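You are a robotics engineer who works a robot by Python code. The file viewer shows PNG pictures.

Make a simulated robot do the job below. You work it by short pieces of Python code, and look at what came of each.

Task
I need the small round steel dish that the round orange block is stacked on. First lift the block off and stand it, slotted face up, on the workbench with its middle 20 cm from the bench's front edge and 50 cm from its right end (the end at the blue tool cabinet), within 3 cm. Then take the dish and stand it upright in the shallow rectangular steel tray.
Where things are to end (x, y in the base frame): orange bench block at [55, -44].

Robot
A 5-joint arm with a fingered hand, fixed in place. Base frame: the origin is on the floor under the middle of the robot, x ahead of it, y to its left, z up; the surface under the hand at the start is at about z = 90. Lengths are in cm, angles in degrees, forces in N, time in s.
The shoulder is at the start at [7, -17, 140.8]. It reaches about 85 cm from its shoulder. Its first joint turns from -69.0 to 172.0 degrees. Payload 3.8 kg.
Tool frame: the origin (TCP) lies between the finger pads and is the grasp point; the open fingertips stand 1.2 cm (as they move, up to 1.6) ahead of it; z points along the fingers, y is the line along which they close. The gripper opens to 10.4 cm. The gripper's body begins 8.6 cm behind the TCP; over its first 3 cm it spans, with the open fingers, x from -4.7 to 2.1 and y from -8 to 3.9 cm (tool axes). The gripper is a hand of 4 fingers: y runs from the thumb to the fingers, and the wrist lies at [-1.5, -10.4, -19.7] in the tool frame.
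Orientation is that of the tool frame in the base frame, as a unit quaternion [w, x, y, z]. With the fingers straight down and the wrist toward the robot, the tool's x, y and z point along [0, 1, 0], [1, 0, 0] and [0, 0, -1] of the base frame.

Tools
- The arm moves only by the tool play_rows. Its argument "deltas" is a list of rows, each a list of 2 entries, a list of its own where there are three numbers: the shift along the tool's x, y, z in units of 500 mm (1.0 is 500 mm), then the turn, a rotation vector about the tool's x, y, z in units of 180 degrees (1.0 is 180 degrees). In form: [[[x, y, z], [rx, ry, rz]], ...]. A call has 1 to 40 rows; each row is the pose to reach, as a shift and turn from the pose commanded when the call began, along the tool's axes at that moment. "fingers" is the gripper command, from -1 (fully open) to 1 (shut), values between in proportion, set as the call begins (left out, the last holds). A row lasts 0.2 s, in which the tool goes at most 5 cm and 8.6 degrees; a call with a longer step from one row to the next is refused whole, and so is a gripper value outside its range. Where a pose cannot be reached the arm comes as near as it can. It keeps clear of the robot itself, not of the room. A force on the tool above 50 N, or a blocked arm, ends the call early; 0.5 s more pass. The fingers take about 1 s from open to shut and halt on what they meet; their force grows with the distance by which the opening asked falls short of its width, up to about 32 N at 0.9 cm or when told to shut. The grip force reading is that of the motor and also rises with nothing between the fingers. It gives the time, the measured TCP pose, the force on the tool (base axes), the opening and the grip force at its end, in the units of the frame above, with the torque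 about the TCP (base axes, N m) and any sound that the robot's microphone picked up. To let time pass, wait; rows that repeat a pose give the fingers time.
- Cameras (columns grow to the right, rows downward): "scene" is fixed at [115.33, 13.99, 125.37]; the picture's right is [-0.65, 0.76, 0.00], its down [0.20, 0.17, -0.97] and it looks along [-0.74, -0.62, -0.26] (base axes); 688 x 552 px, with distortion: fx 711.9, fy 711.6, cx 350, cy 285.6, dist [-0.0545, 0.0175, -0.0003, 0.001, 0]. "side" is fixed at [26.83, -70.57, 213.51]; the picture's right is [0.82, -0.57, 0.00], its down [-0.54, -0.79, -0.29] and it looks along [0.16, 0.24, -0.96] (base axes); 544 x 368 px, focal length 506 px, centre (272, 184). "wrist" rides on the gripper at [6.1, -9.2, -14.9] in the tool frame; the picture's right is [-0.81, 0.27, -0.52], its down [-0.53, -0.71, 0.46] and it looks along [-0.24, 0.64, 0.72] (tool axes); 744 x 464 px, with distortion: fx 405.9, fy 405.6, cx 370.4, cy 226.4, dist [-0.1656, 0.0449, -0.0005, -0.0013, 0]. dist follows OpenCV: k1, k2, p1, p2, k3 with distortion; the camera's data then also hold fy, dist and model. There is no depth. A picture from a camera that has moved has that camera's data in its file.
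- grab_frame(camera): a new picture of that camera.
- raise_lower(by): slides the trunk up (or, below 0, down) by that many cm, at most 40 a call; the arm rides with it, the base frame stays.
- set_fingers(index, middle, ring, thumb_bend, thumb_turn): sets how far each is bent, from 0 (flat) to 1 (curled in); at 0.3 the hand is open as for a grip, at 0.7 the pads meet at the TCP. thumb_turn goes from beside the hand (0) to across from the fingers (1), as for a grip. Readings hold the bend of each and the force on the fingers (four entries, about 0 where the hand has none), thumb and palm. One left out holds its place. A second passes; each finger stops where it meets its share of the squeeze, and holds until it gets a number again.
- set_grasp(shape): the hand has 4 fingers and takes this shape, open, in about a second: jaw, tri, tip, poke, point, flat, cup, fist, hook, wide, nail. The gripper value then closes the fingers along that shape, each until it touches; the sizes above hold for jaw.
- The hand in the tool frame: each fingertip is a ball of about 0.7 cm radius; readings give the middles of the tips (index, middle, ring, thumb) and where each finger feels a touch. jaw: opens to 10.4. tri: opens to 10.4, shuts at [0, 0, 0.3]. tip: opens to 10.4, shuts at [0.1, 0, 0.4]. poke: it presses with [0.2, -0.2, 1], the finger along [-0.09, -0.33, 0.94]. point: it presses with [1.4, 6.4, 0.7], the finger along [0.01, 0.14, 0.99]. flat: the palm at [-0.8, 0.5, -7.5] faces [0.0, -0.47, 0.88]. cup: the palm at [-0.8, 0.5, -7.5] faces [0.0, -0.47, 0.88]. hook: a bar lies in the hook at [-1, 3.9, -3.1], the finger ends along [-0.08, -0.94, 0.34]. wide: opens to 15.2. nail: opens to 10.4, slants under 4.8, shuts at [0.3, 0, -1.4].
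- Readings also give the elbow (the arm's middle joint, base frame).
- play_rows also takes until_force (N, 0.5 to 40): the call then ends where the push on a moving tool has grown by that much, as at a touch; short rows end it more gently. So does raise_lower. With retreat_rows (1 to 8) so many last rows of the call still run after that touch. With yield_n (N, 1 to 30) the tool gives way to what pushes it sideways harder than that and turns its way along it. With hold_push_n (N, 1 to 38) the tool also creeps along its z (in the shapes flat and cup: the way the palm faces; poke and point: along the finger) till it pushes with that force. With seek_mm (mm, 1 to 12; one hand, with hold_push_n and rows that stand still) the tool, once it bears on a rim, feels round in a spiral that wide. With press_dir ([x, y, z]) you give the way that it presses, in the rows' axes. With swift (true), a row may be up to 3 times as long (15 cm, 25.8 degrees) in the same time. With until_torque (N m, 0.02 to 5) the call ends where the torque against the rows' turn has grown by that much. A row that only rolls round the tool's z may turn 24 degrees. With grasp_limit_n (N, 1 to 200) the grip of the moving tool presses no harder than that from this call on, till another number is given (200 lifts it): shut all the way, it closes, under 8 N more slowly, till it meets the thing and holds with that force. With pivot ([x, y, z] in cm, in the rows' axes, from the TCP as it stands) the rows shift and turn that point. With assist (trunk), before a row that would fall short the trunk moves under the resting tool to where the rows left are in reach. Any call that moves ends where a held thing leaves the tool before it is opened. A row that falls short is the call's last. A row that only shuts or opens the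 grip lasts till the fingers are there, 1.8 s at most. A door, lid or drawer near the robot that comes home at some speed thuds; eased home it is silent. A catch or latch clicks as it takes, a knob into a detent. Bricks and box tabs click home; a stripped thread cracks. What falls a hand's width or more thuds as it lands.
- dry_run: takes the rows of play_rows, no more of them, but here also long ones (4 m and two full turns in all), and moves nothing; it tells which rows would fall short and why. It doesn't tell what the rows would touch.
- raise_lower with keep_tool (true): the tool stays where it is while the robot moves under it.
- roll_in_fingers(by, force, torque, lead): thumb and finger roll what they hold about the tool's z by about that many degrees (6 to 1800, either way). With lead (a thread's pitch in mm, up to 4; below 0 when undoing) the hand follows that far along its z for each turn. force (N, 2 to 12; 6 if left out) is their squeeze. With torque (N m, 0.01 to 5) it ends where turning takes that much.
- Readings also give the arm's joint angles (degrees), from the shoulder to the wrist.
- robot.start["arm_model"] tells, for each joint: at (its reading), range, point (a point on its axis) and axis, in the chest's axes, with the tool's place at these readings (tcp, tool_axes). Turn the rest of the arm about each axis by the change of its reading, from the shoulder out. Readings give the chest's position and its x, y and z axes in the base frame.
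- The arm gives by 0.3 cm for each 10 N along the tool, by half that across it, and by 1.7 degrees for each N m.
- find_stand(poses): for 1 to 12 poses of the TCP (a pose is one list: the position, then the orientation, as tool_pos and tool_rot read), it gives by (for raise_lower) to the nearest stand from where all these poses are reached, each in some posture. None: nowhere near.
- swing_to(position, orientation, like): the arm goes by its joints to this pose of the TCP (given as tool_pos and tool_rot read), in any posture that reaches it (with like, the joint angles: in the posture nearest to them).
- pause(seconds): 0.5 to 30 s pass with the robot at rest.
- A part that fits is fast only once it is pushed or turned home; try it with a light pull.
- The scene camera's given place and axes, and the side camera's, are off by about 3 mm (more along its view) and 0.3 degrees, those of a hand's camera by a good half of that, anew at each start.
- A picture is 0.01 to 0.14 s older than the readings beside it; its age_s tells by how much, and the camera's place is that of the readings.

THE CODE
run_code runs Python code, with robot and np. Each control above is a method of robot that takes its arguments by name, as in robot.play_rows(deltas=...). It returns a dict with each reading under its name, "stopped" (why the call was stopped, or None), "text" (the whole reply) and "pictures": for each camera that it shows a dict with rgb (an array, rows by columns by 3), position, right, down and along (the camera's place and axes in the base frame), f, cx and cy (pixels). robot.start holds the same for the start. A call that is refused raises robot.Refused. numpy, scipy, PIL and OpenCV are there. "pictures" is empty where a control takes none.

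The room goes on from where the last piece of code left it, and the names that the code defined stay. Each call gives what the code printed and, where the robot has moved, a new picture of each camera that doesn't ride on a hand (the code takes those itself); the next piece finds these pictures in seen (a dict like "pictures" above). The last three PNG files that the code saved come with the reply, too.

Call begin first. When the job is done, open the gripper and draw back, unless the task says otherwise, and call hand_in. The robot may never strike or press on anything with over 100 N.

Request:
begin()

```text
The code runs in /workdir/runs/start0.
t: 0.0
tool_pos: [41.37, -27.89, 107.12]
tool_rot: [0.0, 0.707, 0.707, 0.0]
ft_force: [-0.5, 0.0, 0.0]
moment: [0.01, 0.01, 0.01]
opening: 10.37
gripper_force: 0.0
shape: jaw
bend: [0.3, 0.3, 0.3, 0.3, 0.97]
finger forces: [0.1, 0.0, 0.1, 0.1, 0.0, 0.0]
fingertips: [[0.59, 5.79, 0.32], [-1.14, 5.9, 0.38], [-2.81, 5.87, 0.03], [0.03, -5.91, 0.16]]
joint angles: [-53.0, 130.4, 0.0, 133.9, 0.0, -43.9, 130.4]
elbow: [26.27, -42.97, 151.9]
trunk travel left (down, up): [-86.0, 8.0]
chest position: [0.03, 0.01, 140.71]
chest axes: [[1.0, -0.0004, -0.0001], [0.0004, 1.0, 0.0002], [0.0001, -0.0002, 1.0]]
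at 0 s; pictures: scene, side
```

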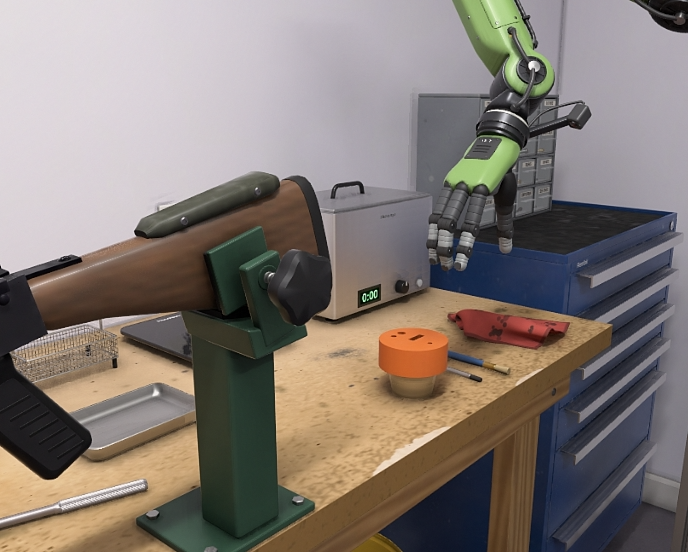

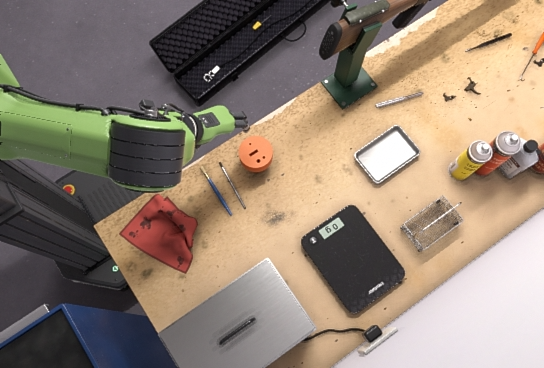

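```python
import numpy as np, cv2
from PIL import Image
s=robot.start
print({k:v for k,v in s.items() if k not in('pictures','text')})
for k,p in s['pictures'].items():
    print(k,{a:b for a,b in p.items() if a!='rgb'})
def save(rgb,name,sc=2,box=None):
    im=Image.fromarray(np.asarray(rgb).astype(np.uint8))
    if box: im=im.crop(box)
    im=im.resize((int(im.width*sc),int(im.height*sc)),Image.LANCZOS); im.save(name)
save(s['pictures']['scene']['rgb'],'a.png',2)
save(s['pictures']['side']['rgb'],'b.png',3)
w=robot.grab_frame(camera='wrist')
print(w.keys(), {a:b for a,b in w['pictures']['wrist'].items() if a!='rgb'})
save(w['pictures']['wrist']['rgb'],'c.png',2)
```

```text
{'stopped': None, 't': 0.0, 'tool_pos': [41.37, -27.89, 107.12], 'tool_rot': [0.0, 0.707, 0.707, 0.0], 'ft_force': [-0.5, 0.0, 0.0], 'moment': [0.01, 0.01, 0.01], 'opening': 10.37, 'gripper_force': 0.0, 'shape': 'jaw', 'bend': [0.3, 0.3, 0.3, 0.3, 0.97], 'finger forces': [0.1, 0.0, 0.1, 0.1, 0.0, 0.0], 'fingertips': [[0.59, 5.79, 0.32], [-1.14, 5.9, 0.38], [-2.81, 5.87, 0.03], [0.03, -5.91, 0.16]], 'joint angles': [-53.0, 130.4, 0.0, 133.9, 0.0, -43.9, 130.4], 'elbow': [26.27, -42.97, 151.9], 'trunk travel left (down, up)': [-86.0, 8.0], 'chest position': [0.03, 0.01, 140.71], 'chest axes': [[1.0, -0.0004, -0.0001], [0.0004, 1.0, 0.0002], [0.0001, -0.0002, 1.0]], 'arm_model': {'at': [-52.97, 130.35, 0.0, 133.91, 0.0, -43.91, 130.36], 'range': [[-66.0, 170.0], [-23.0, 147.0], [0.0, 0.0], [2.0, 144.0], [0.0, 0.0], [-115.0, 115.0], [-172.0, 172.0]], 'point': [[6.99, -10.01, 0.01], [6.99, -16.93, 0.01], [12.26, -24.69, 3.98], [26.33, -42.8, 10.89], [29.35, -39.63, 2.41], [30.81, -29.45, -13.89], [34.12, -29.45, -18.28]], 'axis': [[0.0, -1.0, 0.0002], [-0.6022, 0.0002, 0.7983], [0.0, 0.0, 0.0], [0.6084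, 0.6476, 0.4588], [0.0, 0.0, 0.0], [0.6084, 0.6476, 0.4588], [0.6022, -0.0001, -0.7984]], 'slides': [False, False, False, False, False, False, False], 'tcp': [41.26, -27.95, -33.61], 'tool_axes': [[0.0, 1.0, -0.0001], [1.0, 0.0, 0.0005], [0.0005, -0.0001, -1.0]]}}
scene {'position': array([115.33,  13.99, 125.37]), 'right': array([-0.6462,  0.7632,  0.    ]), 'down': array([ 0.1964,  0.1663, -0.9663]), 'along': array([-0.7375, -0.6244, -0.2573]), 'f': 711.9, 'cx': 350.0, 'cy': 285.6, 'fy': 711.6, 'dist': array([-0.0545,  0.0175, -0.0003,  0.001 ,  0.    ]), 'model': 'radial', 'age_s': 0.079}
wrist {'position': array([ 32.  , -21.85, 122.05]), 'right': array([ 0.2732, -0.8115,  0.5166]), 'down': array([-0.7125, -0.5315, -0.458 ]), 'along': array([ 0.6463, -0.243 , -0.7234]), 'f': 405.9, 'cx': 370.4, 'cy': 226.4, 'fy': 405.6, 'dist': array([-0.1656,  0.0449, -0.0005, -0.0013,  0.    ]), 'model': 'radial', 'age_s': 0.042}
side {'position': array([ 26.83, -70.57, 213.51]), 'right': array([ 0.8239, -0.5667,  0.    ]), 'down': array([-0.5428, -0.7892, -0.2874]), 'along': array([ 0.1629,  0.2368, -0.9578]), 'f': 505.5, 'cx': 272.0, 'cy': 184.0, 'age_s': 0.102}
dict_keys(['stopped', 'text', 'taken', 'pictures']) {'position': array([ 32.  , -21.85, 122.05]), 'right': array([ 0.2732, -0.8115,  0.5166]), 'down': array([-0.7125, -0.5315, -0.458 ]), 'along': array([ 0.6463, -0.243 , -0.7234]), 'f': 405.9, 'cx': 370.4, 'cy': 226.4, 'fy': 405.6, 'dist': array([-0.1656,  0.0449, -0.0005, -0.0013,  0.    ]), 'model': 'radial', 'age_s': 0.042}
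at 0 s; pictures: a.png, b.png, c.png
```

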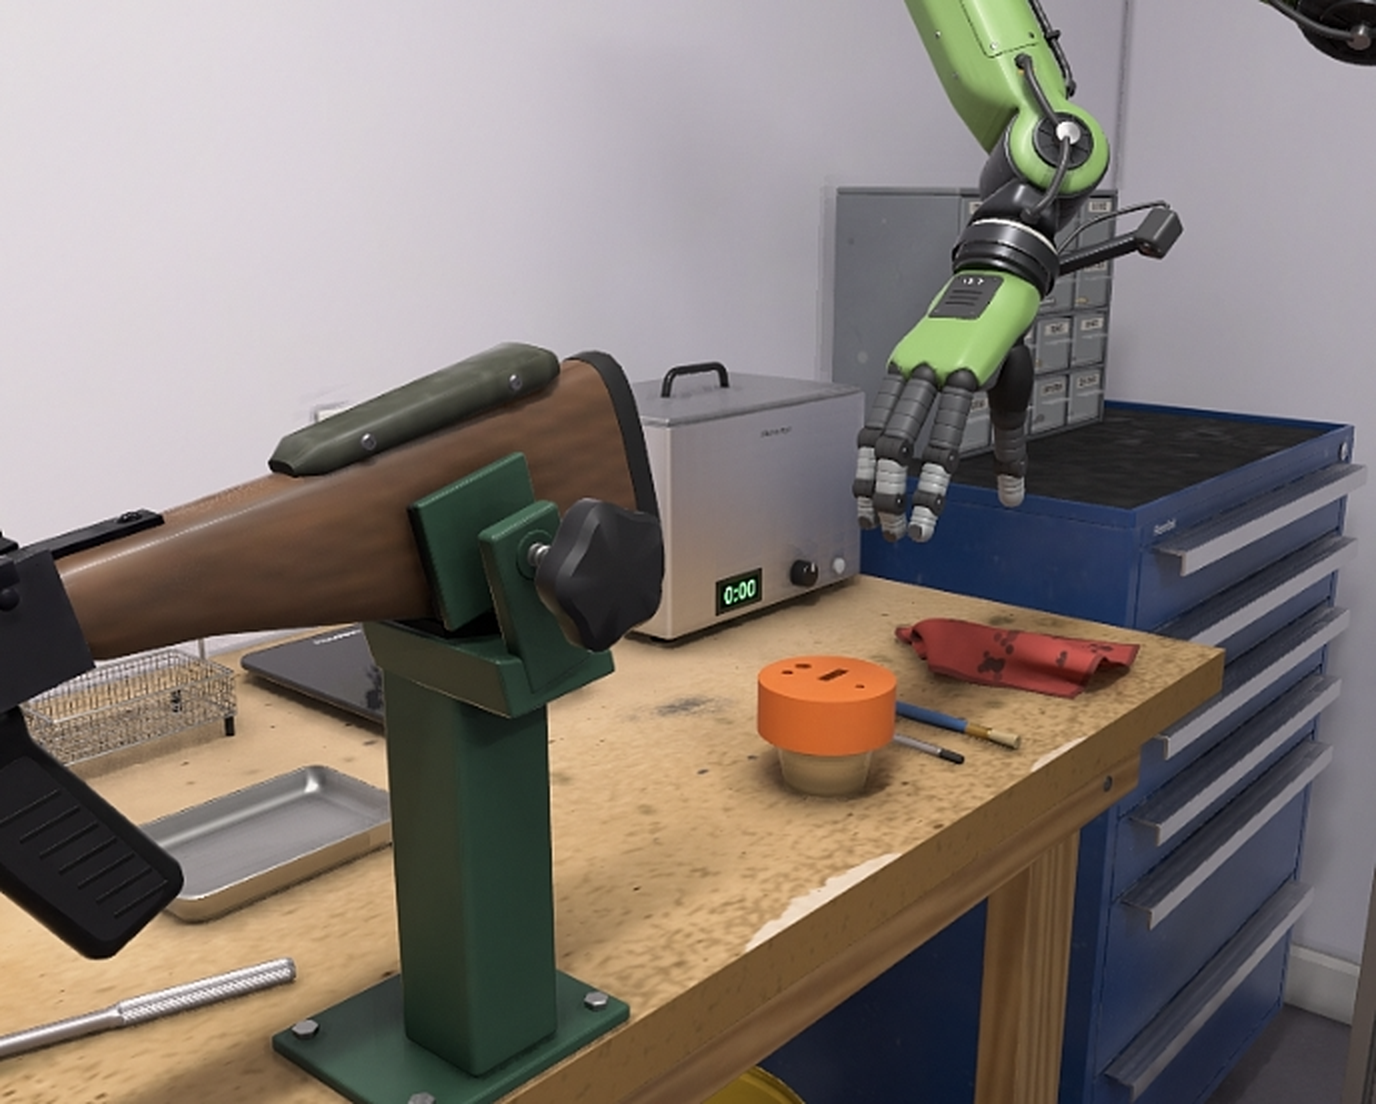

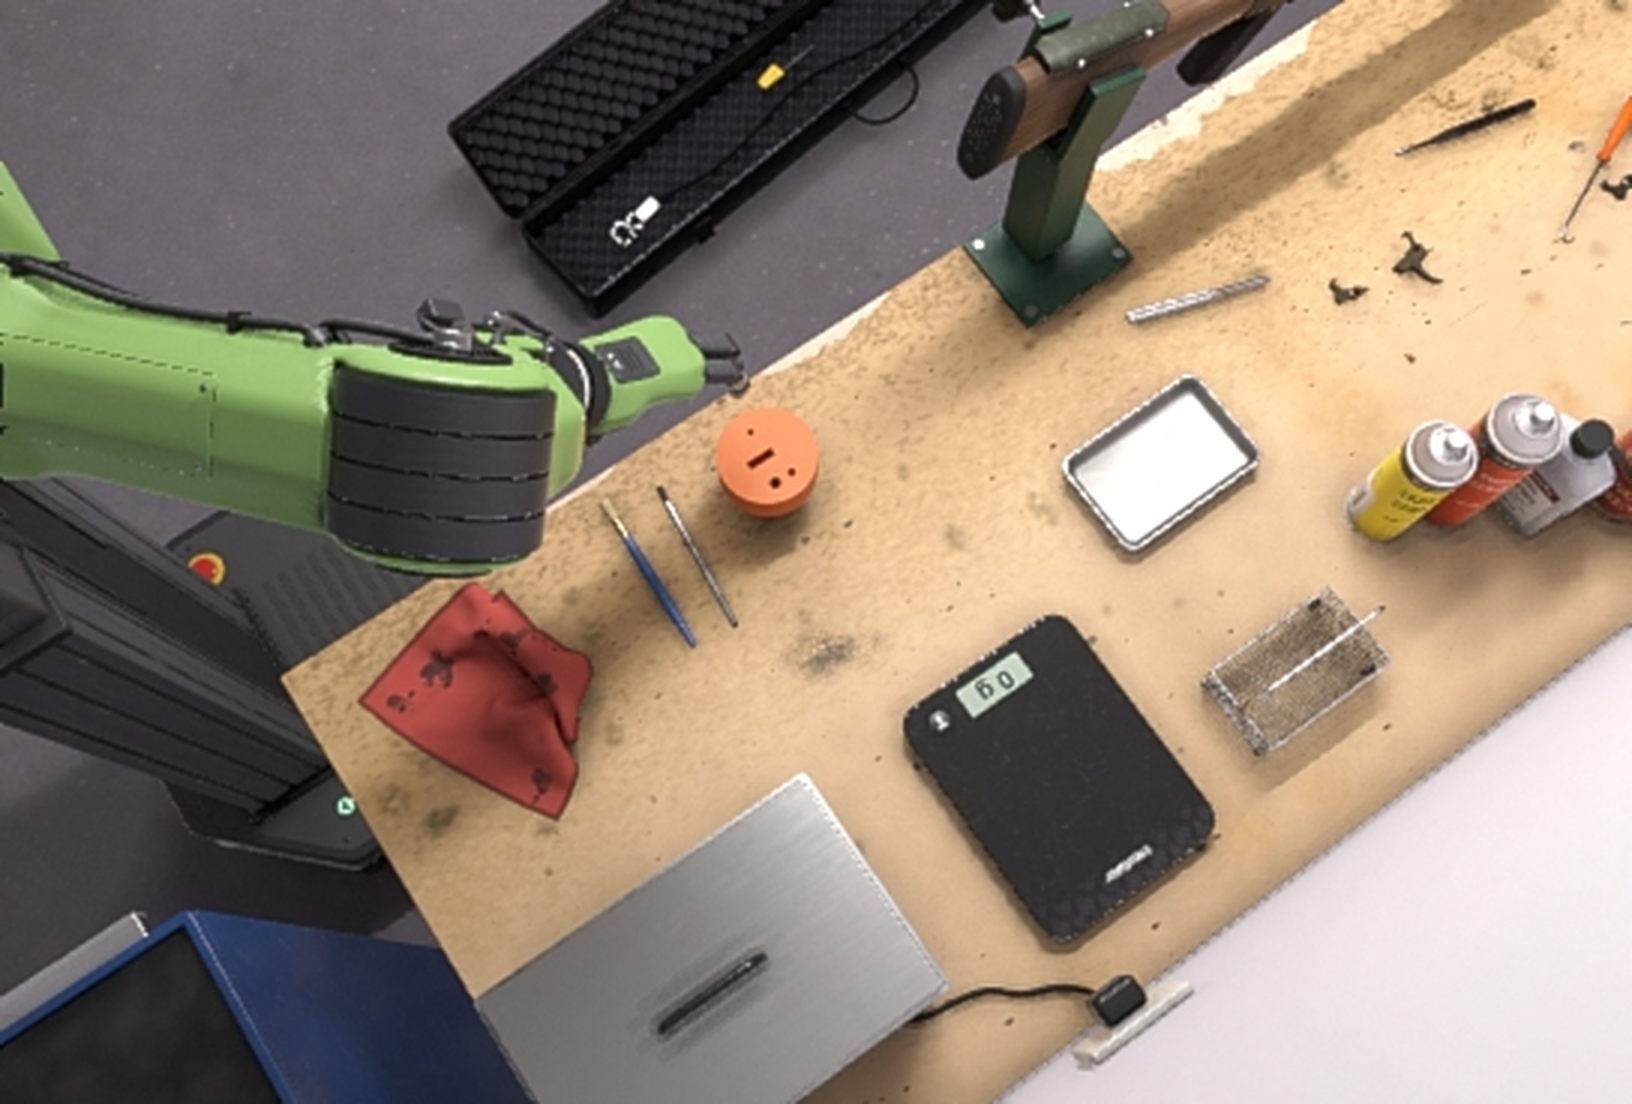

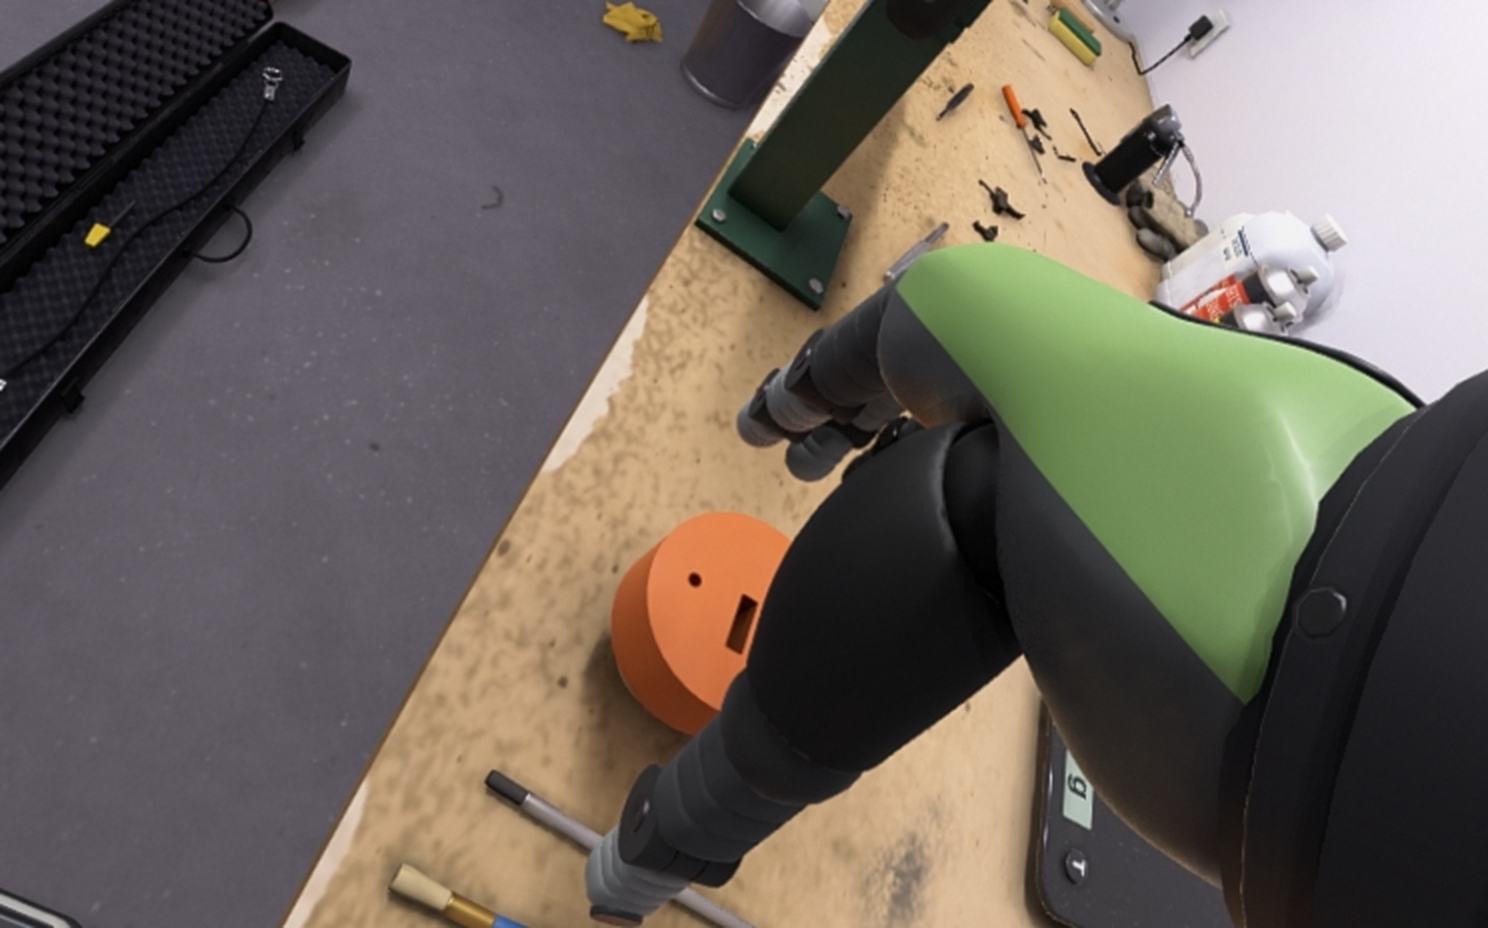

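```python
from scipy.spatial.transform import Rotation as Rot
from scipy.optimize import least_squares
def Kof(p): return np.array([[p['f'],0,p['cx']],[0,p.get('fy',p['f']),p['cy']],[0,0,1.]])
def ray(p,u,v):
    d=np.array(p.get('dist',np.zeros(5)),float)
    xy=cv2.undistortPointsIter(np.array([[[u,v]]],float),Kof(p),d,None,None,(cv2.TERM_CRITERIA_COUNT|cv2.TERM_CRITERIA_EPS,100,1e-9))[0,0]
    r=xy[0]*np.array(p['right'])+xy[1]*np.array(p['down'])+np.array(p['along'])
    return np.array(p['position'],float),r/np.linalg.norm(r)
def onz(p,u,v,z):
    o,r=ray(p,u,v); return o+r*(z-o[2])/r[2]
def proj(p,X):
    X=np.atleast_2d(np.array(X,float))
    Rm=np.array([p['right'],p['down'],p['along']])
    c=(X-np.array(p['position']))@Rm.T
    uv,_=cv2.projectPoints(c,np.zeros(3),np.zeros(3),Kof(p),np.array(p.get('dist',np.zeros(5)),float))
    return uv[:,0]
def tri(obs):
    A=np.zeros((3,3));b=np.zeros(3)
    for p,u,v in obs:
        o,r=ray(p,u,v);M=np.eye(3)-np.outer(r,r);A+=M;b+=M@o
    X=np.linalg.solve(A,b)
    return X,[np.round(proj(p,X)[0]-[u,v],1) for p,u,v in obs]
S0=s['pictures']['scene'];D0=s['pictures']['side'];W0=w['pictures']['wrist']
def q(u,v,k): return ((u+.5)/k-.5,(v+.5)/k-.5)
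print('slot',tri([(S0,*q(833,675,2)),(D0,*q(761,460,3)),(W0,*q(742,624,2))]))
print('small hole',tri([(S0,*q(860,686,2)),(D0,*q(750,432,3)),(W0,*q(695,579,2))]))
print('corner',tri([(S0,*q(1223,651,2)),(D0,*q(283,678,3))]))
print('brush tip',tri([(S0,*q(962,760,2)),(D0,*q(661,489,3)),(W0,*q(490,779,2))]))
print('vise bolt',tri([(S0,*q(596,998,2)),(D0,*q(978,244,3)),(W0,*q(719,215,2))]))
for uv in [(283,678),(480,1000),(560,497),(960,245),(1340,0)]: print('edge',onz(D0,*q(*uv,3),90))
for uv in [(1062,465),(1187,374),(1260,455),(1135,554)]: print('tray',onz(D0,*q(*uv,3),92))
print('block top',onz(D0,*q(768,457,3),97.5),onz(D0,*q(717,457,3),97.5),onz(D0,*q(819,457,3),97.5))
save(S0['rgb'],'a.png',8,(350,310,480,420))
save(D0['rgb'],'b.png',8,(215,115,295,195))
save(D0['rgb'],'c.png',8,(340,110,440,200))
```

```text
slot (array([ 47.33182974, -32.78549729,  96.96107136]), [array([1.4, 0.2]), array([0.2, 0.6]), array([ 1. , -1.7])])
small hole (array([ 47.96574078, -30.32771792,  97.00826989]), [array([1.8, 0. ]), array([0.5, 0.8]), array([ 0.7, -1.9])])
corner (array([  5.22665045, -23.91650441,  89.88790881]), [array([ 0.8, -0.3]), array([0.4, 0.2])])
brush tip (array([ 39.82546333, -27.87379613,  90.32578049]), [array([0.9, 0.2]), array([-0.4,  0.6]), array([ 1.9, -2.5])])
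vise bolt (array([ 75.95349603, -24.99405477,  91.21455731]), [array([3.3, 0.7]), array([0.8, 0.8]), array([ 0.5, -1.4])])
edge [  5.19087857 -23.84596596  90.        ]
edge [  5.48308346 -55.15536945  90.        ]
edge [ 32.47857255 -23.36889201  90.        ]
edge [ 75.00650582 -23.38006868  90.        ]
edge [120.21939972 -22.91117097  90.        ]
tray [ 69.11461159 -45.90422241  92.        ]
tray [ 83.11963082 -45.35882265  92.        ]
tray [ 83.57976568 -54.7535076   92.        ]
tray [ 69.36003603 -55.67327454  92.        ]
block top [ 47.89833557 -32.90404826  97.5       ] [ 44.47734666 -30.55100249  97.5       ] [ 51.31932447 -35.25709404  97.5       ]
at 0 s; pictures: a.png, b.png, c.png
```

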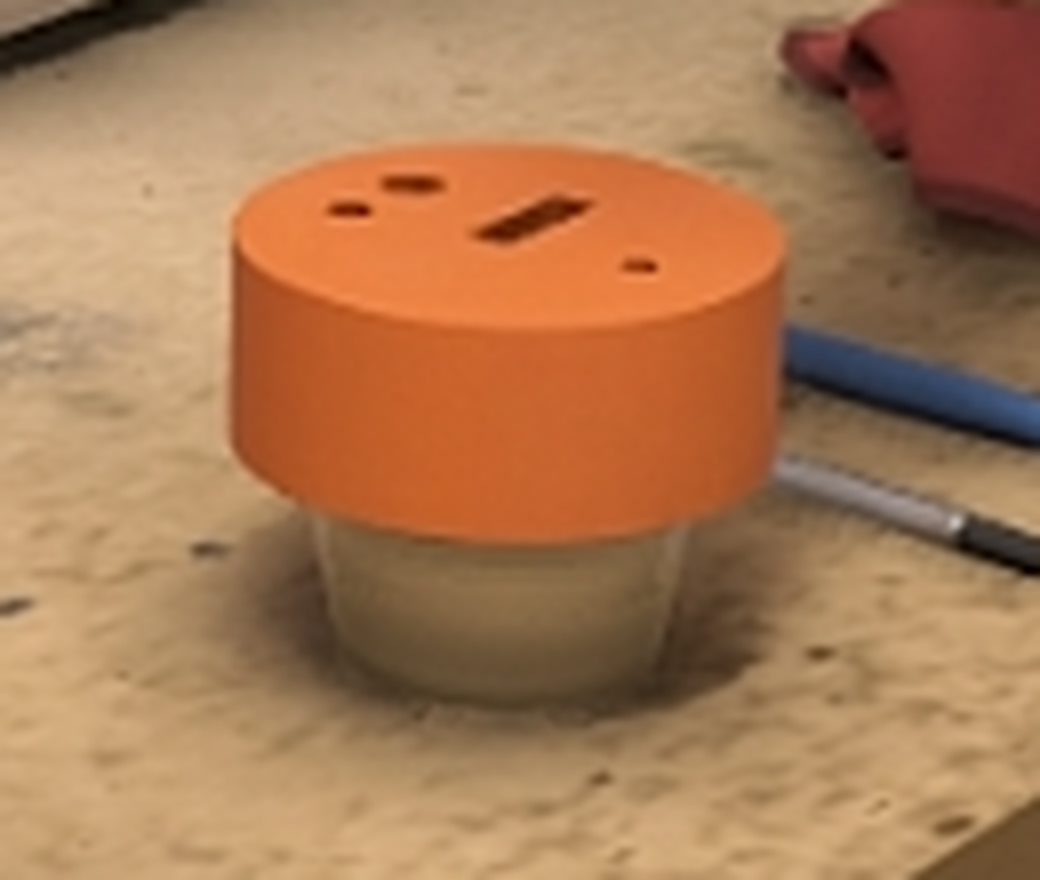

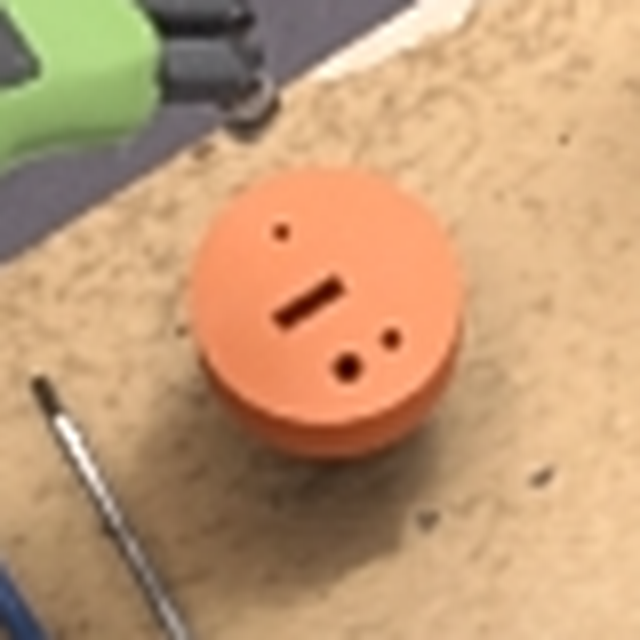

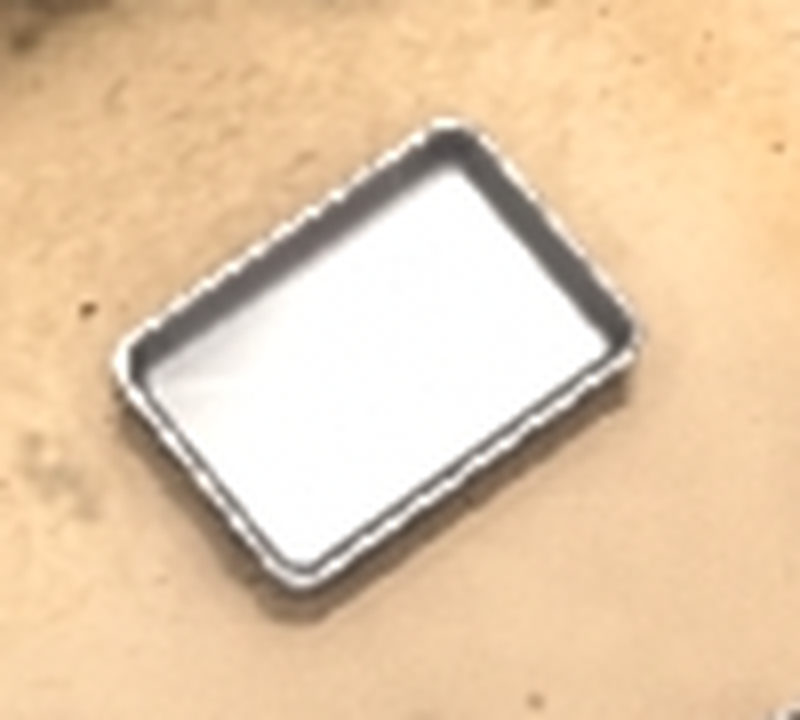

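```python
am=s['arm_model']
AT=np.array(am['at']);PT=np.array(am['point']);AX=np.array(am['axis']);RG=np.array(am['range'])
JI=[0,1,3,5,6]
R0=np.array(am['tool_axes']).T; T0=np.array(am['tcp'])
u_,_,vt_=np.linalg.svd(R0);R0=u_@vt_
def fk(qq,h,full=False):
    R=np.eye(3);t=np.array([0.03,0.01,h]);pts=[]
    for a,j in zip(qq,JI):
        pts.append(R@PT[j]+t)
        Rj=Rot.from_rotvec(AX[j]/np.linalg.norm(AX[j])*np.radians(a-AT[j])).as_matrix()
        t=t+R@(PT[j]-Rj@PT[j]);R=R@Rj
    if full: return R@T0+t,R@R0,np.array(pts)
    return R@T0+t,R@R0
def ori(yaw,tx=0,ty=0):
    # yaw: heading of tool y; tx: z leans toward +y tool; ty: z leans toward +x tool
    B=np.array([[0,1,0],[1,0,0],[0,0,-1.]]).T
    return Rot.from_euler('z',yaw,degrees=True).as_matrix()@B@Rot.from_euler('x',-tx,degrees=True).as_matrix()@Rot.from_euler('y',ty,degrees=True).as_matrix()
lo=np.r_[RG[JI,0],54.7];hi=np.r_[RG[JI,1],148.7]
def ik(P,R,x0):
    def f(x):
        p,r=fk(x[:5],x[5]);return np.r_[p-P,Rot.from_matrix(r@R.T).as_rotvec()*30]
    o=least_squares(f,np.clip(x0,lo+1e-3,hi-1e-3),bounds=(lo,hi),max_nfev=60)
    return o.x,np.linalg.norm(o.fun)
X0=np.r_[AT[JI],140.71]
print(fk(X0[:5],X0[5]))
np.set_printoptions(precision=2,suppress=True,linewidth=160)
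for P in [(47.9,-32.8,103),(47.9,-32.8,95),(55,-44,92),(47.9,-32.8,92.5)]:
  for yaw in (0,-10,-20,-30):
    x,e=ik(np.array(P),ori(yaw),X0);print(P,yaw,x,round(e,2),fk(x[:5],x[5],True)[2][2])
# block fit
def qq8(u,v,ox,oy): return ((u+.5)/8-.5+ox,(v+.5)/8-.5+oy)
for z in (96.8,97.0,97.2):
  for nm,p,pts in [('scene',S0,[qq8(u,v,350,310) for u,v in [(232,232),(786,243),(505,143),(510,328),(300,175),(720,182),(320,300),(700,305)]]),('side',D0,[qq8(u,v,215,115) for u,v in [(190,295),(464,295),(327,166),(327,424),(231,204),(424,204),(231,387),(424,387)]])]:
    X=np.array([onz(p,u,v,z)[:2] for u,v in pts])
    o=least_squares(lambda c:np.linalg.norm(X-c[:2],axis=1)-c[2],[48,-33,4]);print(z,nm,o.x,o.fun)
for zb in (93.4,93.6,93.8): print(zb,np.linalg.norm(onz(S0,*qq8(510,543,350,310),zb)[:2]-[47.9,-32.8]))
for uv in [(335,650),(660,660),(500,708)]: print(onz(S0,*qq8(*uv,350,310),90))
```

```text
(array([ 41.29, -27.94, 107.1 ]), array([[ 2.49999951e-08,  9.99999875e-01,  4.99999935e-04],
       [ 9.99999995e-01,  2.49999951e-08, -9.99999870e-05],
       [-9.99999870e-05,  4.99999935e-04, -9.99999870e-01]]))
(47.9, -32.8, 103) 0 [-52.99 132.41 117.39 -27.39 132.42 136.71] 0.0 [ 27.1  -41.98 148.14]
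(47.9, -32.8, 103) -10 [-60.43 139.3  116.75 -35.97 147.69 139.55] 0.0 [ 30.87 -39.06 149.69]
(47.9, -32.8, 103) -20 [-66.   142.42 115.62 -41.69 159.54 141.85] 1.44 [ 32.81 -37.62 150.11]
(47.9, -32.8, 103) -30 [-66.   139.91 117.08 -45.02 165.17 141.7 ] 4.19 [ 31.96 -38.78 149.58]
(47.9, -32.8, 95) 0 [-52.99 132.41 117.39 -27.39 132.42 128.71] 0.0 [ 27.1  -41.98 140.14]
(47.9, -32.8, 95) -10 [-60.43 139.3  116.75 -35.97 147.69 131.55] 0.0 [ 30.87 -39.06 141.69]
(47.9, -32.8, 95) -20 [-66.   142.42 115.62 -41.69 159.54 133.85] 1.44 [ 32.81 -37.62 142.11]
(47.9, -32.8, 95) -30 [-66.   139.91 117.08 -45.02 165.17 133.7 ] 4.19 [ 31.96 -38.78 141.58]
(55, -44, 92) 0 [-53.   129.31  89.95   0.06 129.32 122.62] 0.0 [ 25.99 -43.19 133.22]
(55, -44, 92) -10 [-59.01 132.88  90.84  -9.04 141.2  125.8 ] 0.0 [ 28.36 -41.8  135.17]
(55, -44, 92) -20 [-66.   136.76  89.99 -16.29 154.03 129.27] 0.57 [ 30.83 -40.18 136.63]
(55, -44, 92) -30 [-66.   135.17  92.02 -20.72 160.51 129.44] 3.3 [ 30.23 -40.85 136.54]
(47.9, -32.8, 92.5) 0 [-52.99 132.41 117.39 -27.39 132.42 126.21] 0.0 [ 27.1  -41.98 137.64]
(47.9, -32.8, 92.5) -10 [-60.43 139.3  116.75 -35.97 147.69 129.05] 0.0 [ 30.87 -39.06 139.19]
(47.9, -32.8, 92.5) -20 [-66.   142.42 115.62 -41.69 159.54 131.35] 1.44 [ 32.81 -37.62 139.61]
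(47.9, -32.8, 92.5) -30 [-66.   139.91 117.08 -45.02 165.17 131.2 ] 4.19 [ 31.96 -38.78 139.08]
96.8 scene [ 47.63 -33.24   4.22] [-0.   -0.02  0.11  0.04 -0.14  0.02  0.08 -0.08]
96.8 side [ 48.09 -32.5    4.21] [ 0.   -0.01  0.01 -0.    0.01 -0.02 -0.02  0.03]
97.0 scene [ 48.1  -32.91   4.19] [-0.   -0.02  0.11  0.04 -0.14  0.02  0.08 -0.08]
97.0 side [ 48.05 -32.57   4.21] [ 0.   -0.01  0.01 -0.    0.01 -0.02 -0.02  0.03]
97.2 scene [ 48.58 -32.58   4.16] [-0.   -0.02  0.11  0.04 -0.14  0.02  0.08 -0.08]
97.2 side [ 48.01 -32.63   4.2 ] [ 0.   -0.01  0.01 -0.    0.01 -0.02 -0.02  0.03]
93.4 3.6647822156019596
93.6 4.1552328915075005
93.8 4.6456981485993465
[ 49.42 -35.07  90.  ]
[ 46.49 -30.99  90.  ]
[ 49.57 -31.83  90.  ]
at 0 s; pictures: none, as the robot has not moved
```

```python
import time
t0=time.time()
def feas(P,tx,ty,yaws):
    out=[]
    for yaw in yaws:
        best=None
        for x0 in ([-53,110,40,20,110,115],[-20,100,40,0,60,115],[20,80,40,0,0,115]):
            x,e=ik(np.array(P),ori(yaw,tx,ty),np.array(x0,float))
            if e<0.05: best=x;break
        if best is not None: out.append((yaw,best))
    return out
for tx,ty in [(0,0),(10,0),(15,0),(20,0),(25,0),(0,-20),(0,20),(0,-30),(0,30),(10,-20),(10,20)]:
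    o=feas((74.5,-50,92.8),tx,ty,range(-75,46,15))
    print('tx,ty',tx,ty)
    for y,x in o: print('   ',y,x,fk(x[:5],x[5],True)[2][2])
print(time.time()-t0)
```

```text
tx,ty 0 0
tx,ty 10 0
    -30 [ 83.04  27.2   28.87 -65.77   4.36 102.93] [ 37.35 -32.44 102.23]
tx,ty 15 0
tx,ty 20 0
    -30 [ 58.96  24.9   16.56 -21.86  15.02 129.7 ] [ 34.94 -31.22 116.38]
tx,ty 25 0
    -30 [ 48.65  26.52  41.9  -33.13  19.54 125.17] [ 31.78 -32.09 107.35]
tx,ty 0 -20
tx,ty 0 20
    -60 [ 72.56  27.52  25.47 -59.18  43.28 115.06] [ 36.63 -32.62 108.89]
tx,ty 0 -30
tx,ty 0 30
tx,ty 10 -20
    0 [103.81  26.38   3.54 -55.62 -33.71  94.67] [ 35.85 -32.01 104.83]
tx,ty 10 20
14.692065954208374
at 0 s; pictures: none, as the robot has not moved
```

```python
def fkv(Q):
    n=len(Q);R=np.tile(np.eye(3),(n,1,1));t=np.tile([0.03,0.01,0.],(n,1));pts=[];axs=[]
    for k,j in enumerate(JI):
        a=AX[j]/np.linalg.norm(AX[j])
        pts.append(R@PT[j]+t);axs.append(R@a)
        Rj=Rot.from_rotvec(np.radians(Q[:,k]-AT[j])[:,None]*a).as_matrix()
        t=t+np.einsum('nij,nj->ni',R,PT[j]-Rj@PT[j]);R=R@Rj
    return R@T0+t,R@R0,np.stack(pts,1),np.stack(axs,1)
def sample(P,n=60000,seed=0):
    rg=np.random.default_rng(seed)
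    Q=rg.uniform(lo[:5],hi[:5],(n,5))
    p,R,_,_=fkv(Q)
    return Q,p,R
rg=np.random.default_rng(0)
Qs=[];Ps=[];Rs=[];Es=[]
t0=time.time()
for it in range(30):
    Q=rg.uniform(lo[:5],hi[:5],(200000,5));p,R,pts,_=fkv(Q)
    m=(R[:,2,2]<-0.7)&(p[:,0]>40)&(p[:,1]<-25)
    Qs.append(Q[m]);Ps.append(p[m]);Rs.append(R[m]);Es.append(pts[m])
Qs,Ps,Rs,Es=map(np.concatenate,(Qs,Ps,Rs,Es));print(len(Qs),time.time()-t0)
def angs(R):
    g=-R[...,2,:]  # down in tool axes
    tx=np.degrees(np.arcsin(-g[...,1]/np.hypot(g[...,1],np.hypot(g[...,0],g[...,2])))); ty=np.degrees(np.arctan2(-g[...,0],g[...,2]))
    yaw=np.degrees(np.arctan2(R[...,1,1],R[...,0,1]))
    return yaw,tx,ty
print(angs(ori(-20,15,10)))
import matplotlib; matplotlib.use('Agg'); import matplotlib.pyplot as plt
fig,ax=plt.subplots(2,3,figsize=(16,10))
for r,P in enumerate([(74.5,-50),(48,-32.7)]):
    m=np.linalg.norm(Ps[:,:2]-P,axis=1)<2.0
    yaw,tx,ty=angs(Rs[m])
    for c,(v,nm) in enumerate([(yaw,'yaw'),(Es[m,2,2]-Ps[m,2]+93,'elbow z'),(Qs[m,0],'j0')]):
        sc=ax[r,c].scatter(ty,tx,c=v,s=10,cmap='jet');plt.colorbar(sc);ax[r,c].set_title(f'{P} {nm}');ax[r,c].set_xlabel('ty');ax[r,c].set_ylabel('tx');ax[r,c].grid()
plt.tight_layout();plt.savefig('a.png',dpi=90)
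```

```text
160133 31.178734064102173
(np.float64(-20.0), np.float64(14.999999999999998), np.float64(9.999999999999998))
Traceback (most recent call last):
  File "code5", line 28, in <module>
    import matplotlib; matplotlib.use('Agg'); import matplotlib.pyplot as plt
    ^^^^^^^^^^^^^^^^^
ModuleNotFoundError: No module named 'matplotlib'
at 0 s; pictures: none, as the robot has not moved
```

```python
def plot(x,y,v,vr,title):
    im=np.full((480,480,3),255,np.uint8)
    for g in range(-40,41,10):
        c=(0,0,0) if g==0 else (210,210,210)
        cv2.line(im,(240+g*5,0),(240+g*5,480),c);cv2.line(im,(0,240-g*5),(480,240-g*5),c)
    col=cv2.applyColorMap((np.clip((v-vr[0])/(vr[1]-vr[0]),0,1)*255).astype(np.uint8).reshape(-1,1),cv2.COLORMAP_JET)[:,0,::-1]
    for a,b,c in zip(x,y,col): cv2.circle(im,(int(240+a*5),int(240-b*5)),3,tuple(int(k) for k in c),-1)
    cv2.putText(im,title+str(vr),(5,470),0,0.5,(0,0,0));return im
rows=[]
for P in [(74.5,-50),(48,-32.7)]:
    m=np.linalg.norm(Ps[:,:2]-P,axis=1)<2.0
    yaw,tx,ty=angs(Rs[m]);print(m.sum())
    rows.append(np.hstack([plot(ty,tx,yaw,(-90,90),f'{P} yaw'),plot(ty,tx,Es[m,2,2]-Ps[m,2]+93,(90,140),'elbow z'),plot(ty,tx,Qs[m,0],(-66,120),'j0')]))
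Image.fromarray(np.vstack(rows)).save('a.png')
```

```text
272
1767
at 0 s; pictures: a.png
```

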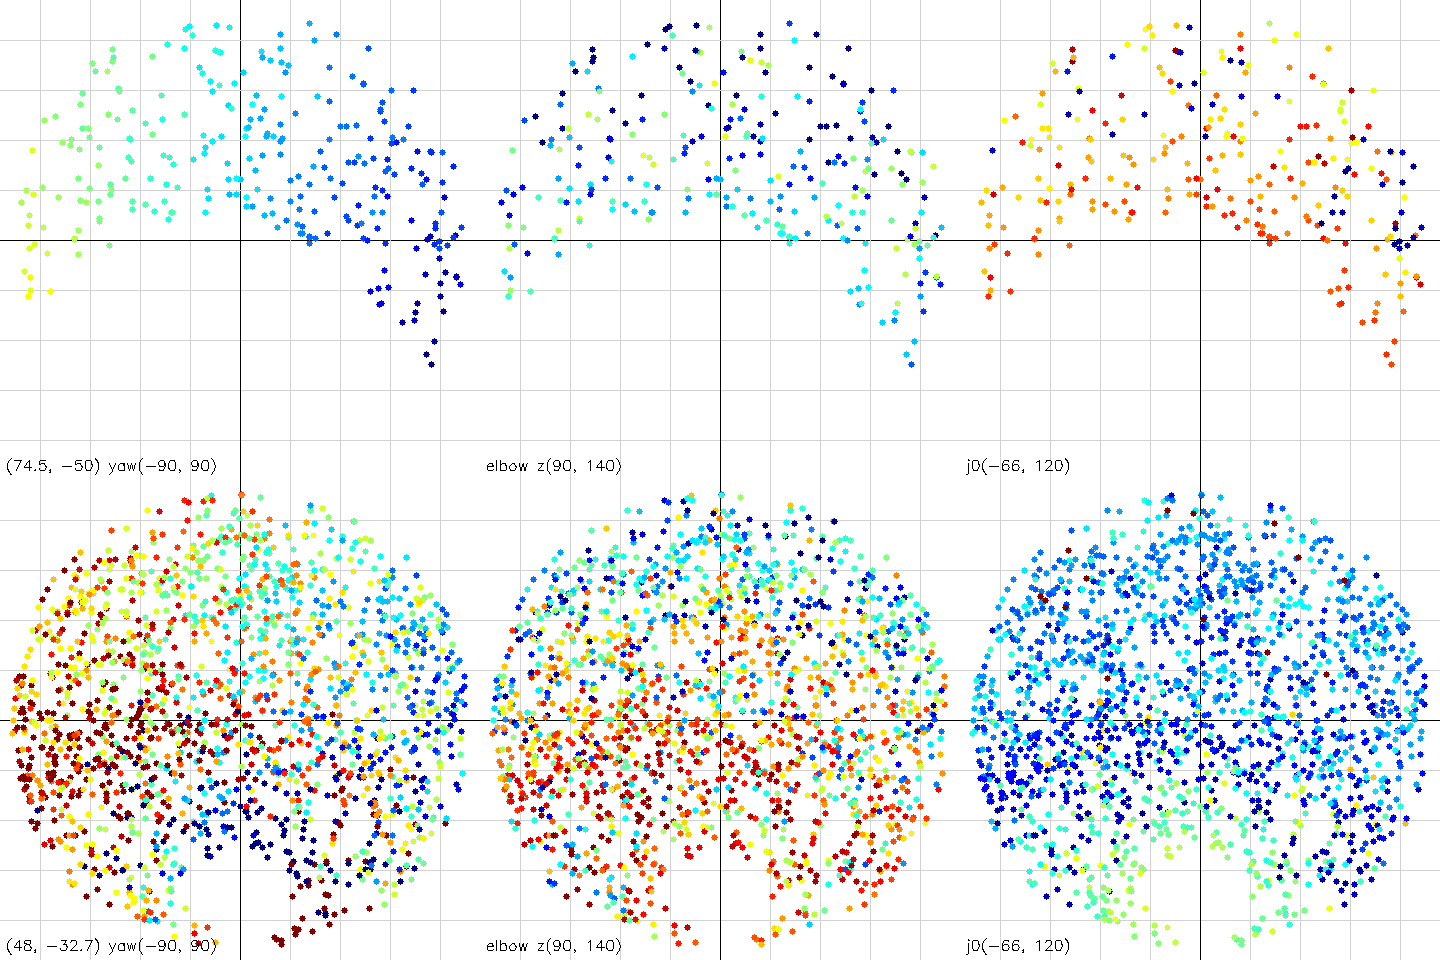

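```python
last=dict(s)
def Rq(qq): return Rot.from_quat([qq[1],qq[2],qq[3],qq[0]]).as_matrix()
def quat(R):
    x,y,z,w_=Rot.from_matrix(R).as_quat();return [float(w_),float(x),float(y),float(z)]
def cur(): return np.array(last['tool_pos']),Rq(last['tool_rot'])
def curx(): return np.r_[np.array(last['joint angles'])[JI],last['chest position'][2]]
def show(r,full=False):
    global last
    last=r
    P,R=cur()
    print('t',r['t'],'stop',r['stopped'],'P',P,'ang',np.round(angs(R),1),'F',r['ft_force'],'M',r['moment'],'open',r['opening'],'gf',r['gripper_force'],'h',r['chest position'][2],'q',np.array(r['joint angles'])[JI])
    if full: print(r['text'])
    return r
def rows_for(poses):
    P0,Rc=cur();out=[]
    for P,R in poses:
        out.append([(Rc.T@(np.array(P)-P0)/50).tolist(),(Rot.from_matrix(Rc.T@R).as_rotvec()/np.pi).tolist()])
    return out
def line(P1,R1,step=1.5,astep=3,start=None):
    P0,Rc=cur() if start is None else start
    P1=np.array(P1,float);rv=Rot.from_matrix(Rc.T@R1).as_rotvec()
    n=int(max(1,np.ceil(np.linalg.norm(P1-P0)/step),np.ceil(np.degrees(np.linalg.norm(rv))/astep)))
    return [(P0+(P1-P0)*k/n,Rc@Rot.from_rotvec(rv*k/n).as_matrix()) for k in range(1,n+1)]
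def wrist(name='c.png',sc=2):
    p=robot.grab_frame(camera='wrist')['pictures']['wrist'];save(p['rgb'],name,sc);return p
r=show(robot.set_grasp(shape='tri'),True)
rows=rows_for(line((48.05,-32.7,107.1),ori(0)))
print(robot.dry_run(deltas=rows)['text'])
r=show(robot.play_rows(deltas=rows),True)
W1=wrist()
```

```text
t 0.9 stop None P [ 41.37 -27.87 107.12] ang [0. 0. 0.] F [0.4, -0.1, 1.2] M [0.01, 0.02, 0.01] open 10.19 gf 0.0 h 140.71 q [-53.  130.3 133.9 -43.9 130.4]
t: 0.9
tool_pos: [41.37, -27.87, 107.12]
tool_rot: [0.0, 0.707, 0.707, 0.0]
ft_force: [0.4, -0.1, 1.2]
moment: [0.01, 0.02, 0.01]
opening: 10.19
gripper_force: 0.0
shape: tri
bend: [0.31, 0.3, 0.92, 0.3, 0.97]
finger forces: [0.1, 0.0, 0.1, 0.0, 0.0, 0.0]
fingertips: [[0.9, 5.78, 0.26], [-0.92, 5.87, 0.35], [-2.49, -0.72, -5.02], [0.03, -5.91, 0.16]]
joint angles: [-53.0, 130.3, 0.0, 133.9, 0.0, -43.9, 130.4]
elbow: [26.27, -42.97, 151.9]
trunk travel left (down, up): [-86.0, 8.0]
chest position: [0.02, 0.01, 140.71]
chest axes: [[1.0, 0.0001, 0.0], [-0.0001, 1.0, 0.0002], [0.0, -0.0002, 1.0]]
every row is in reach
fingertips at the last pose, as now bent (base frame): [[53.7, -31.9, 106.9], [53.8, -33.7, 106.8], [47.2, -35.3, 112.2], [42.0, -32.8, 107.0]]
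t 2.6 stop None P [ 48.   -32.93 107.08] ang [-0.   0.1  0.1] F [-0.7, 0.4, 0.0] M [-0.02, 0.0, 0.03] open 10.19 gf 0.0 h 140.71 q [-52.8 132.2 117.4 -27.3 132.2]
t: 2.6
tool_pos: [48.0, -32.93, 107.08]
tool_rot: [0.0, 0.707, 0.707, 0.001]
ft_force: [-0.7, 0.4, 0.0]
moment: [-0.02, 0.0, 0.03]
opening: 10.19
gripper_force: 0.0
shape: tri
bend: [0.31, 0.3, 0.95, 0.3, 0.97]
finger forces: [0.0, 0.1, 0.1, 0.0, 0.0, 0.0]
fingertips: [[0.9, 5.78, 0.26], [-0.92, 5.87, 0.35], [-2.48, -0.65, -5.5], [0.0, -6.02, 0.21]]
joint angles: [-52.8, 132.2, 0.0, 117.4, 0.0, -27.3, 132.2]
elbow: [27.02, -42.38, 152.25]
joints allow a turn about the tool's z of: [0.0, 0.0]
trunk travel left (down, up): [-86.0, 8.0]
chest position: [0.03, 0.01, 140.71]
chest axes: [[1.0, 0.0, -0.0001], [0.0, 1.0, 0.0002], [0.0001, -0.0002, 1.0]]
at 3 s; pictures: scene, side, c.png
```

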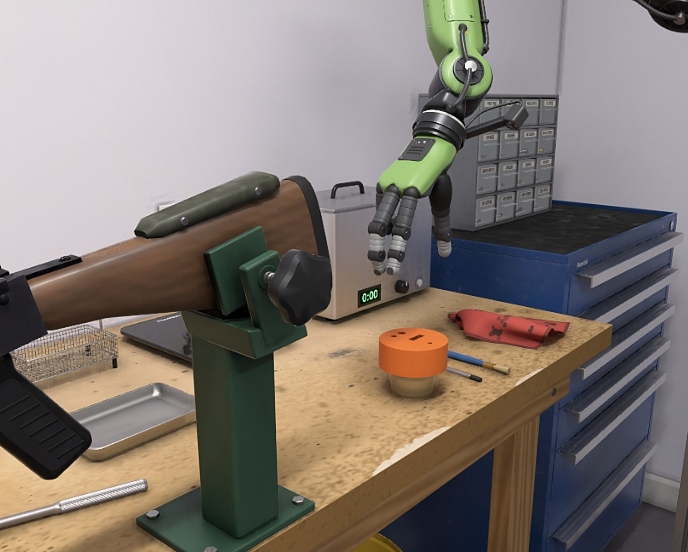

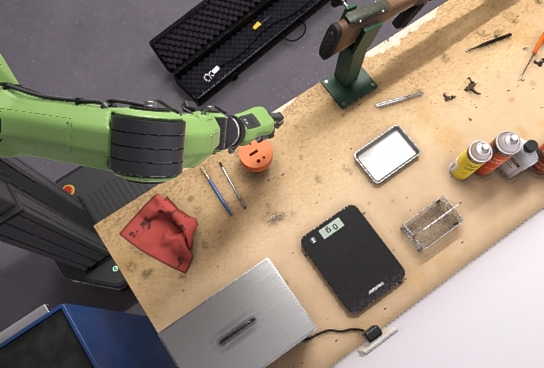

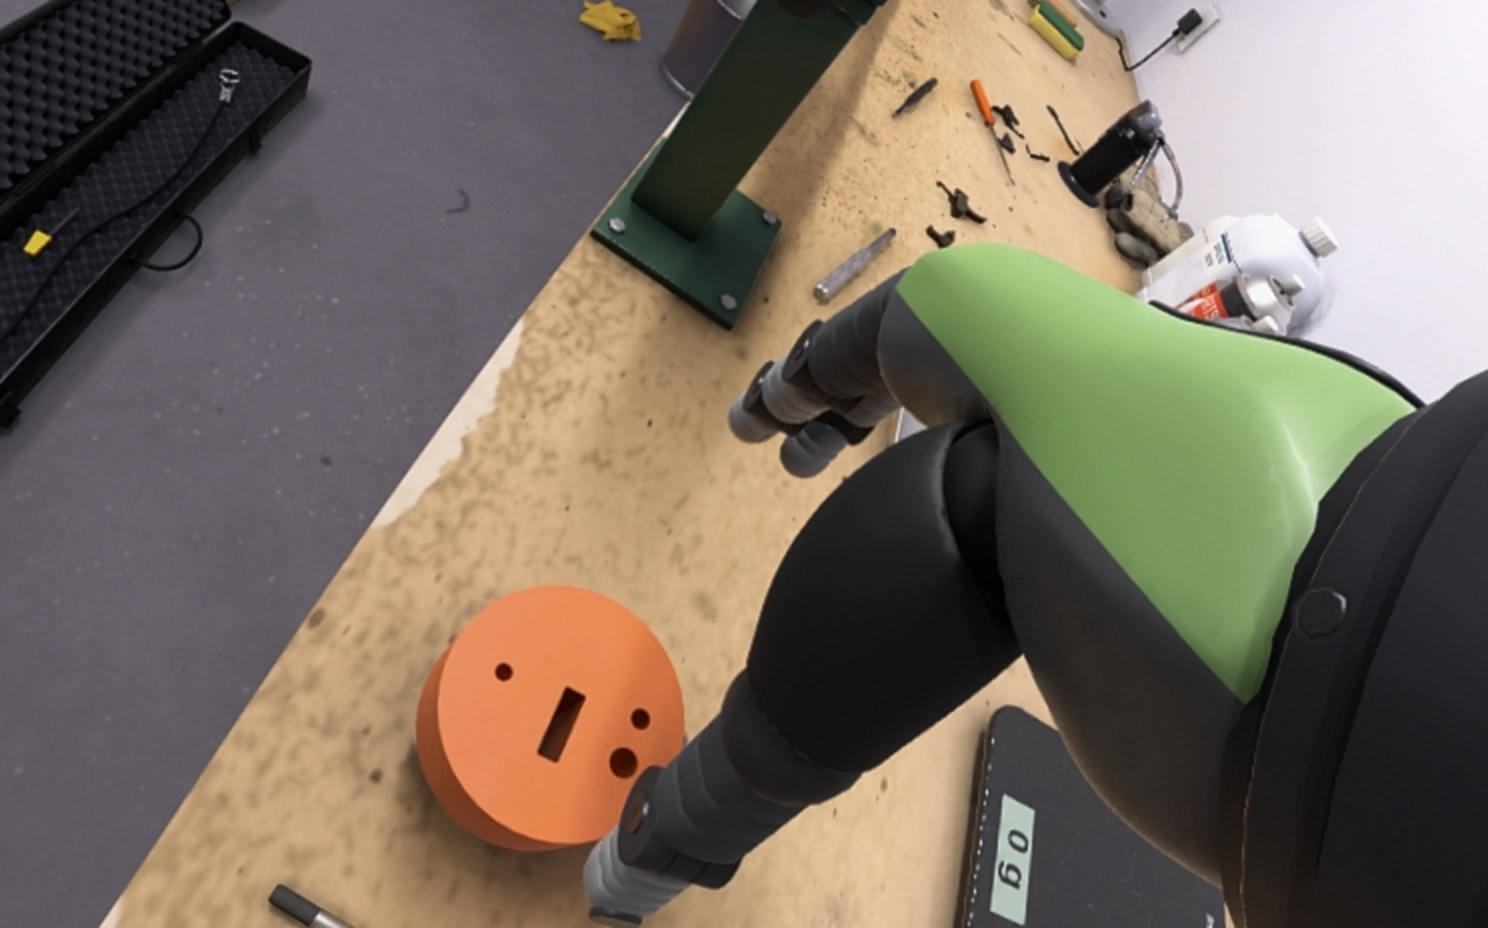

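```python
def circ(p,pts,z):
    X=np.array([onz(p,u,v,z)[:2] for u,v in pts])
    o=least_squares(lambda c:np.linalg.norm(X-c[:2],axis=1)-c[2],np.r_[X.mean(0),4]);return o.x,o.fun
print(tri([(W0,*q(695,579,2)),(W1,*q(504,672,2))]))
for z in (96.8,97.05,97.3): print(circ(W1,[q(u,v,2) for u,v in [(555,586),(438,705),(684,716),(563,842),(475,617),(648,622),(474,802)]],z))
r=show(robot.raise_lower(by=-7.5,until_force=5))
W2=wrist()
S=robot.grab_frame(camera='scene')['pictures']['scene'];save(S['rgb'],'a.png',5,(330,240,500,420))
```

```text
(array([ 47.58, -30.23,  97.33]), [array([0., 0.]), array([-0. , -0.1])])
(array([ 47.78, -32.71,   4.19]), array([-0.07,  0.01, -0.05, -0.02, -0.  ,  0.1 ,  0.04]))
(array([ 47.69, -32.65,   4.15]), array([-0.07,  0.01, -0.05, -0.02, -0.  ,  0.1 ,  0.04]))
(array([ 47.6 , -32.59,   4.11]), array([-0.07,  0.01, -0.05, -0.02, -0.  ,  0.1 ,  0.04]))
t 7.8 stop None P [ 47.92 -32.93  99.69] ang [-0.   0.1  0.1] F [-0.6, -0.3, 0.0] M [-0.01, 0.03, -0.02] open 10.19 gf 0.0 h 133.28 q [-52.9 132.2 117.3 -27.2 132.2]
at 8 s; pictures: scene, side, c.png, a.png
```

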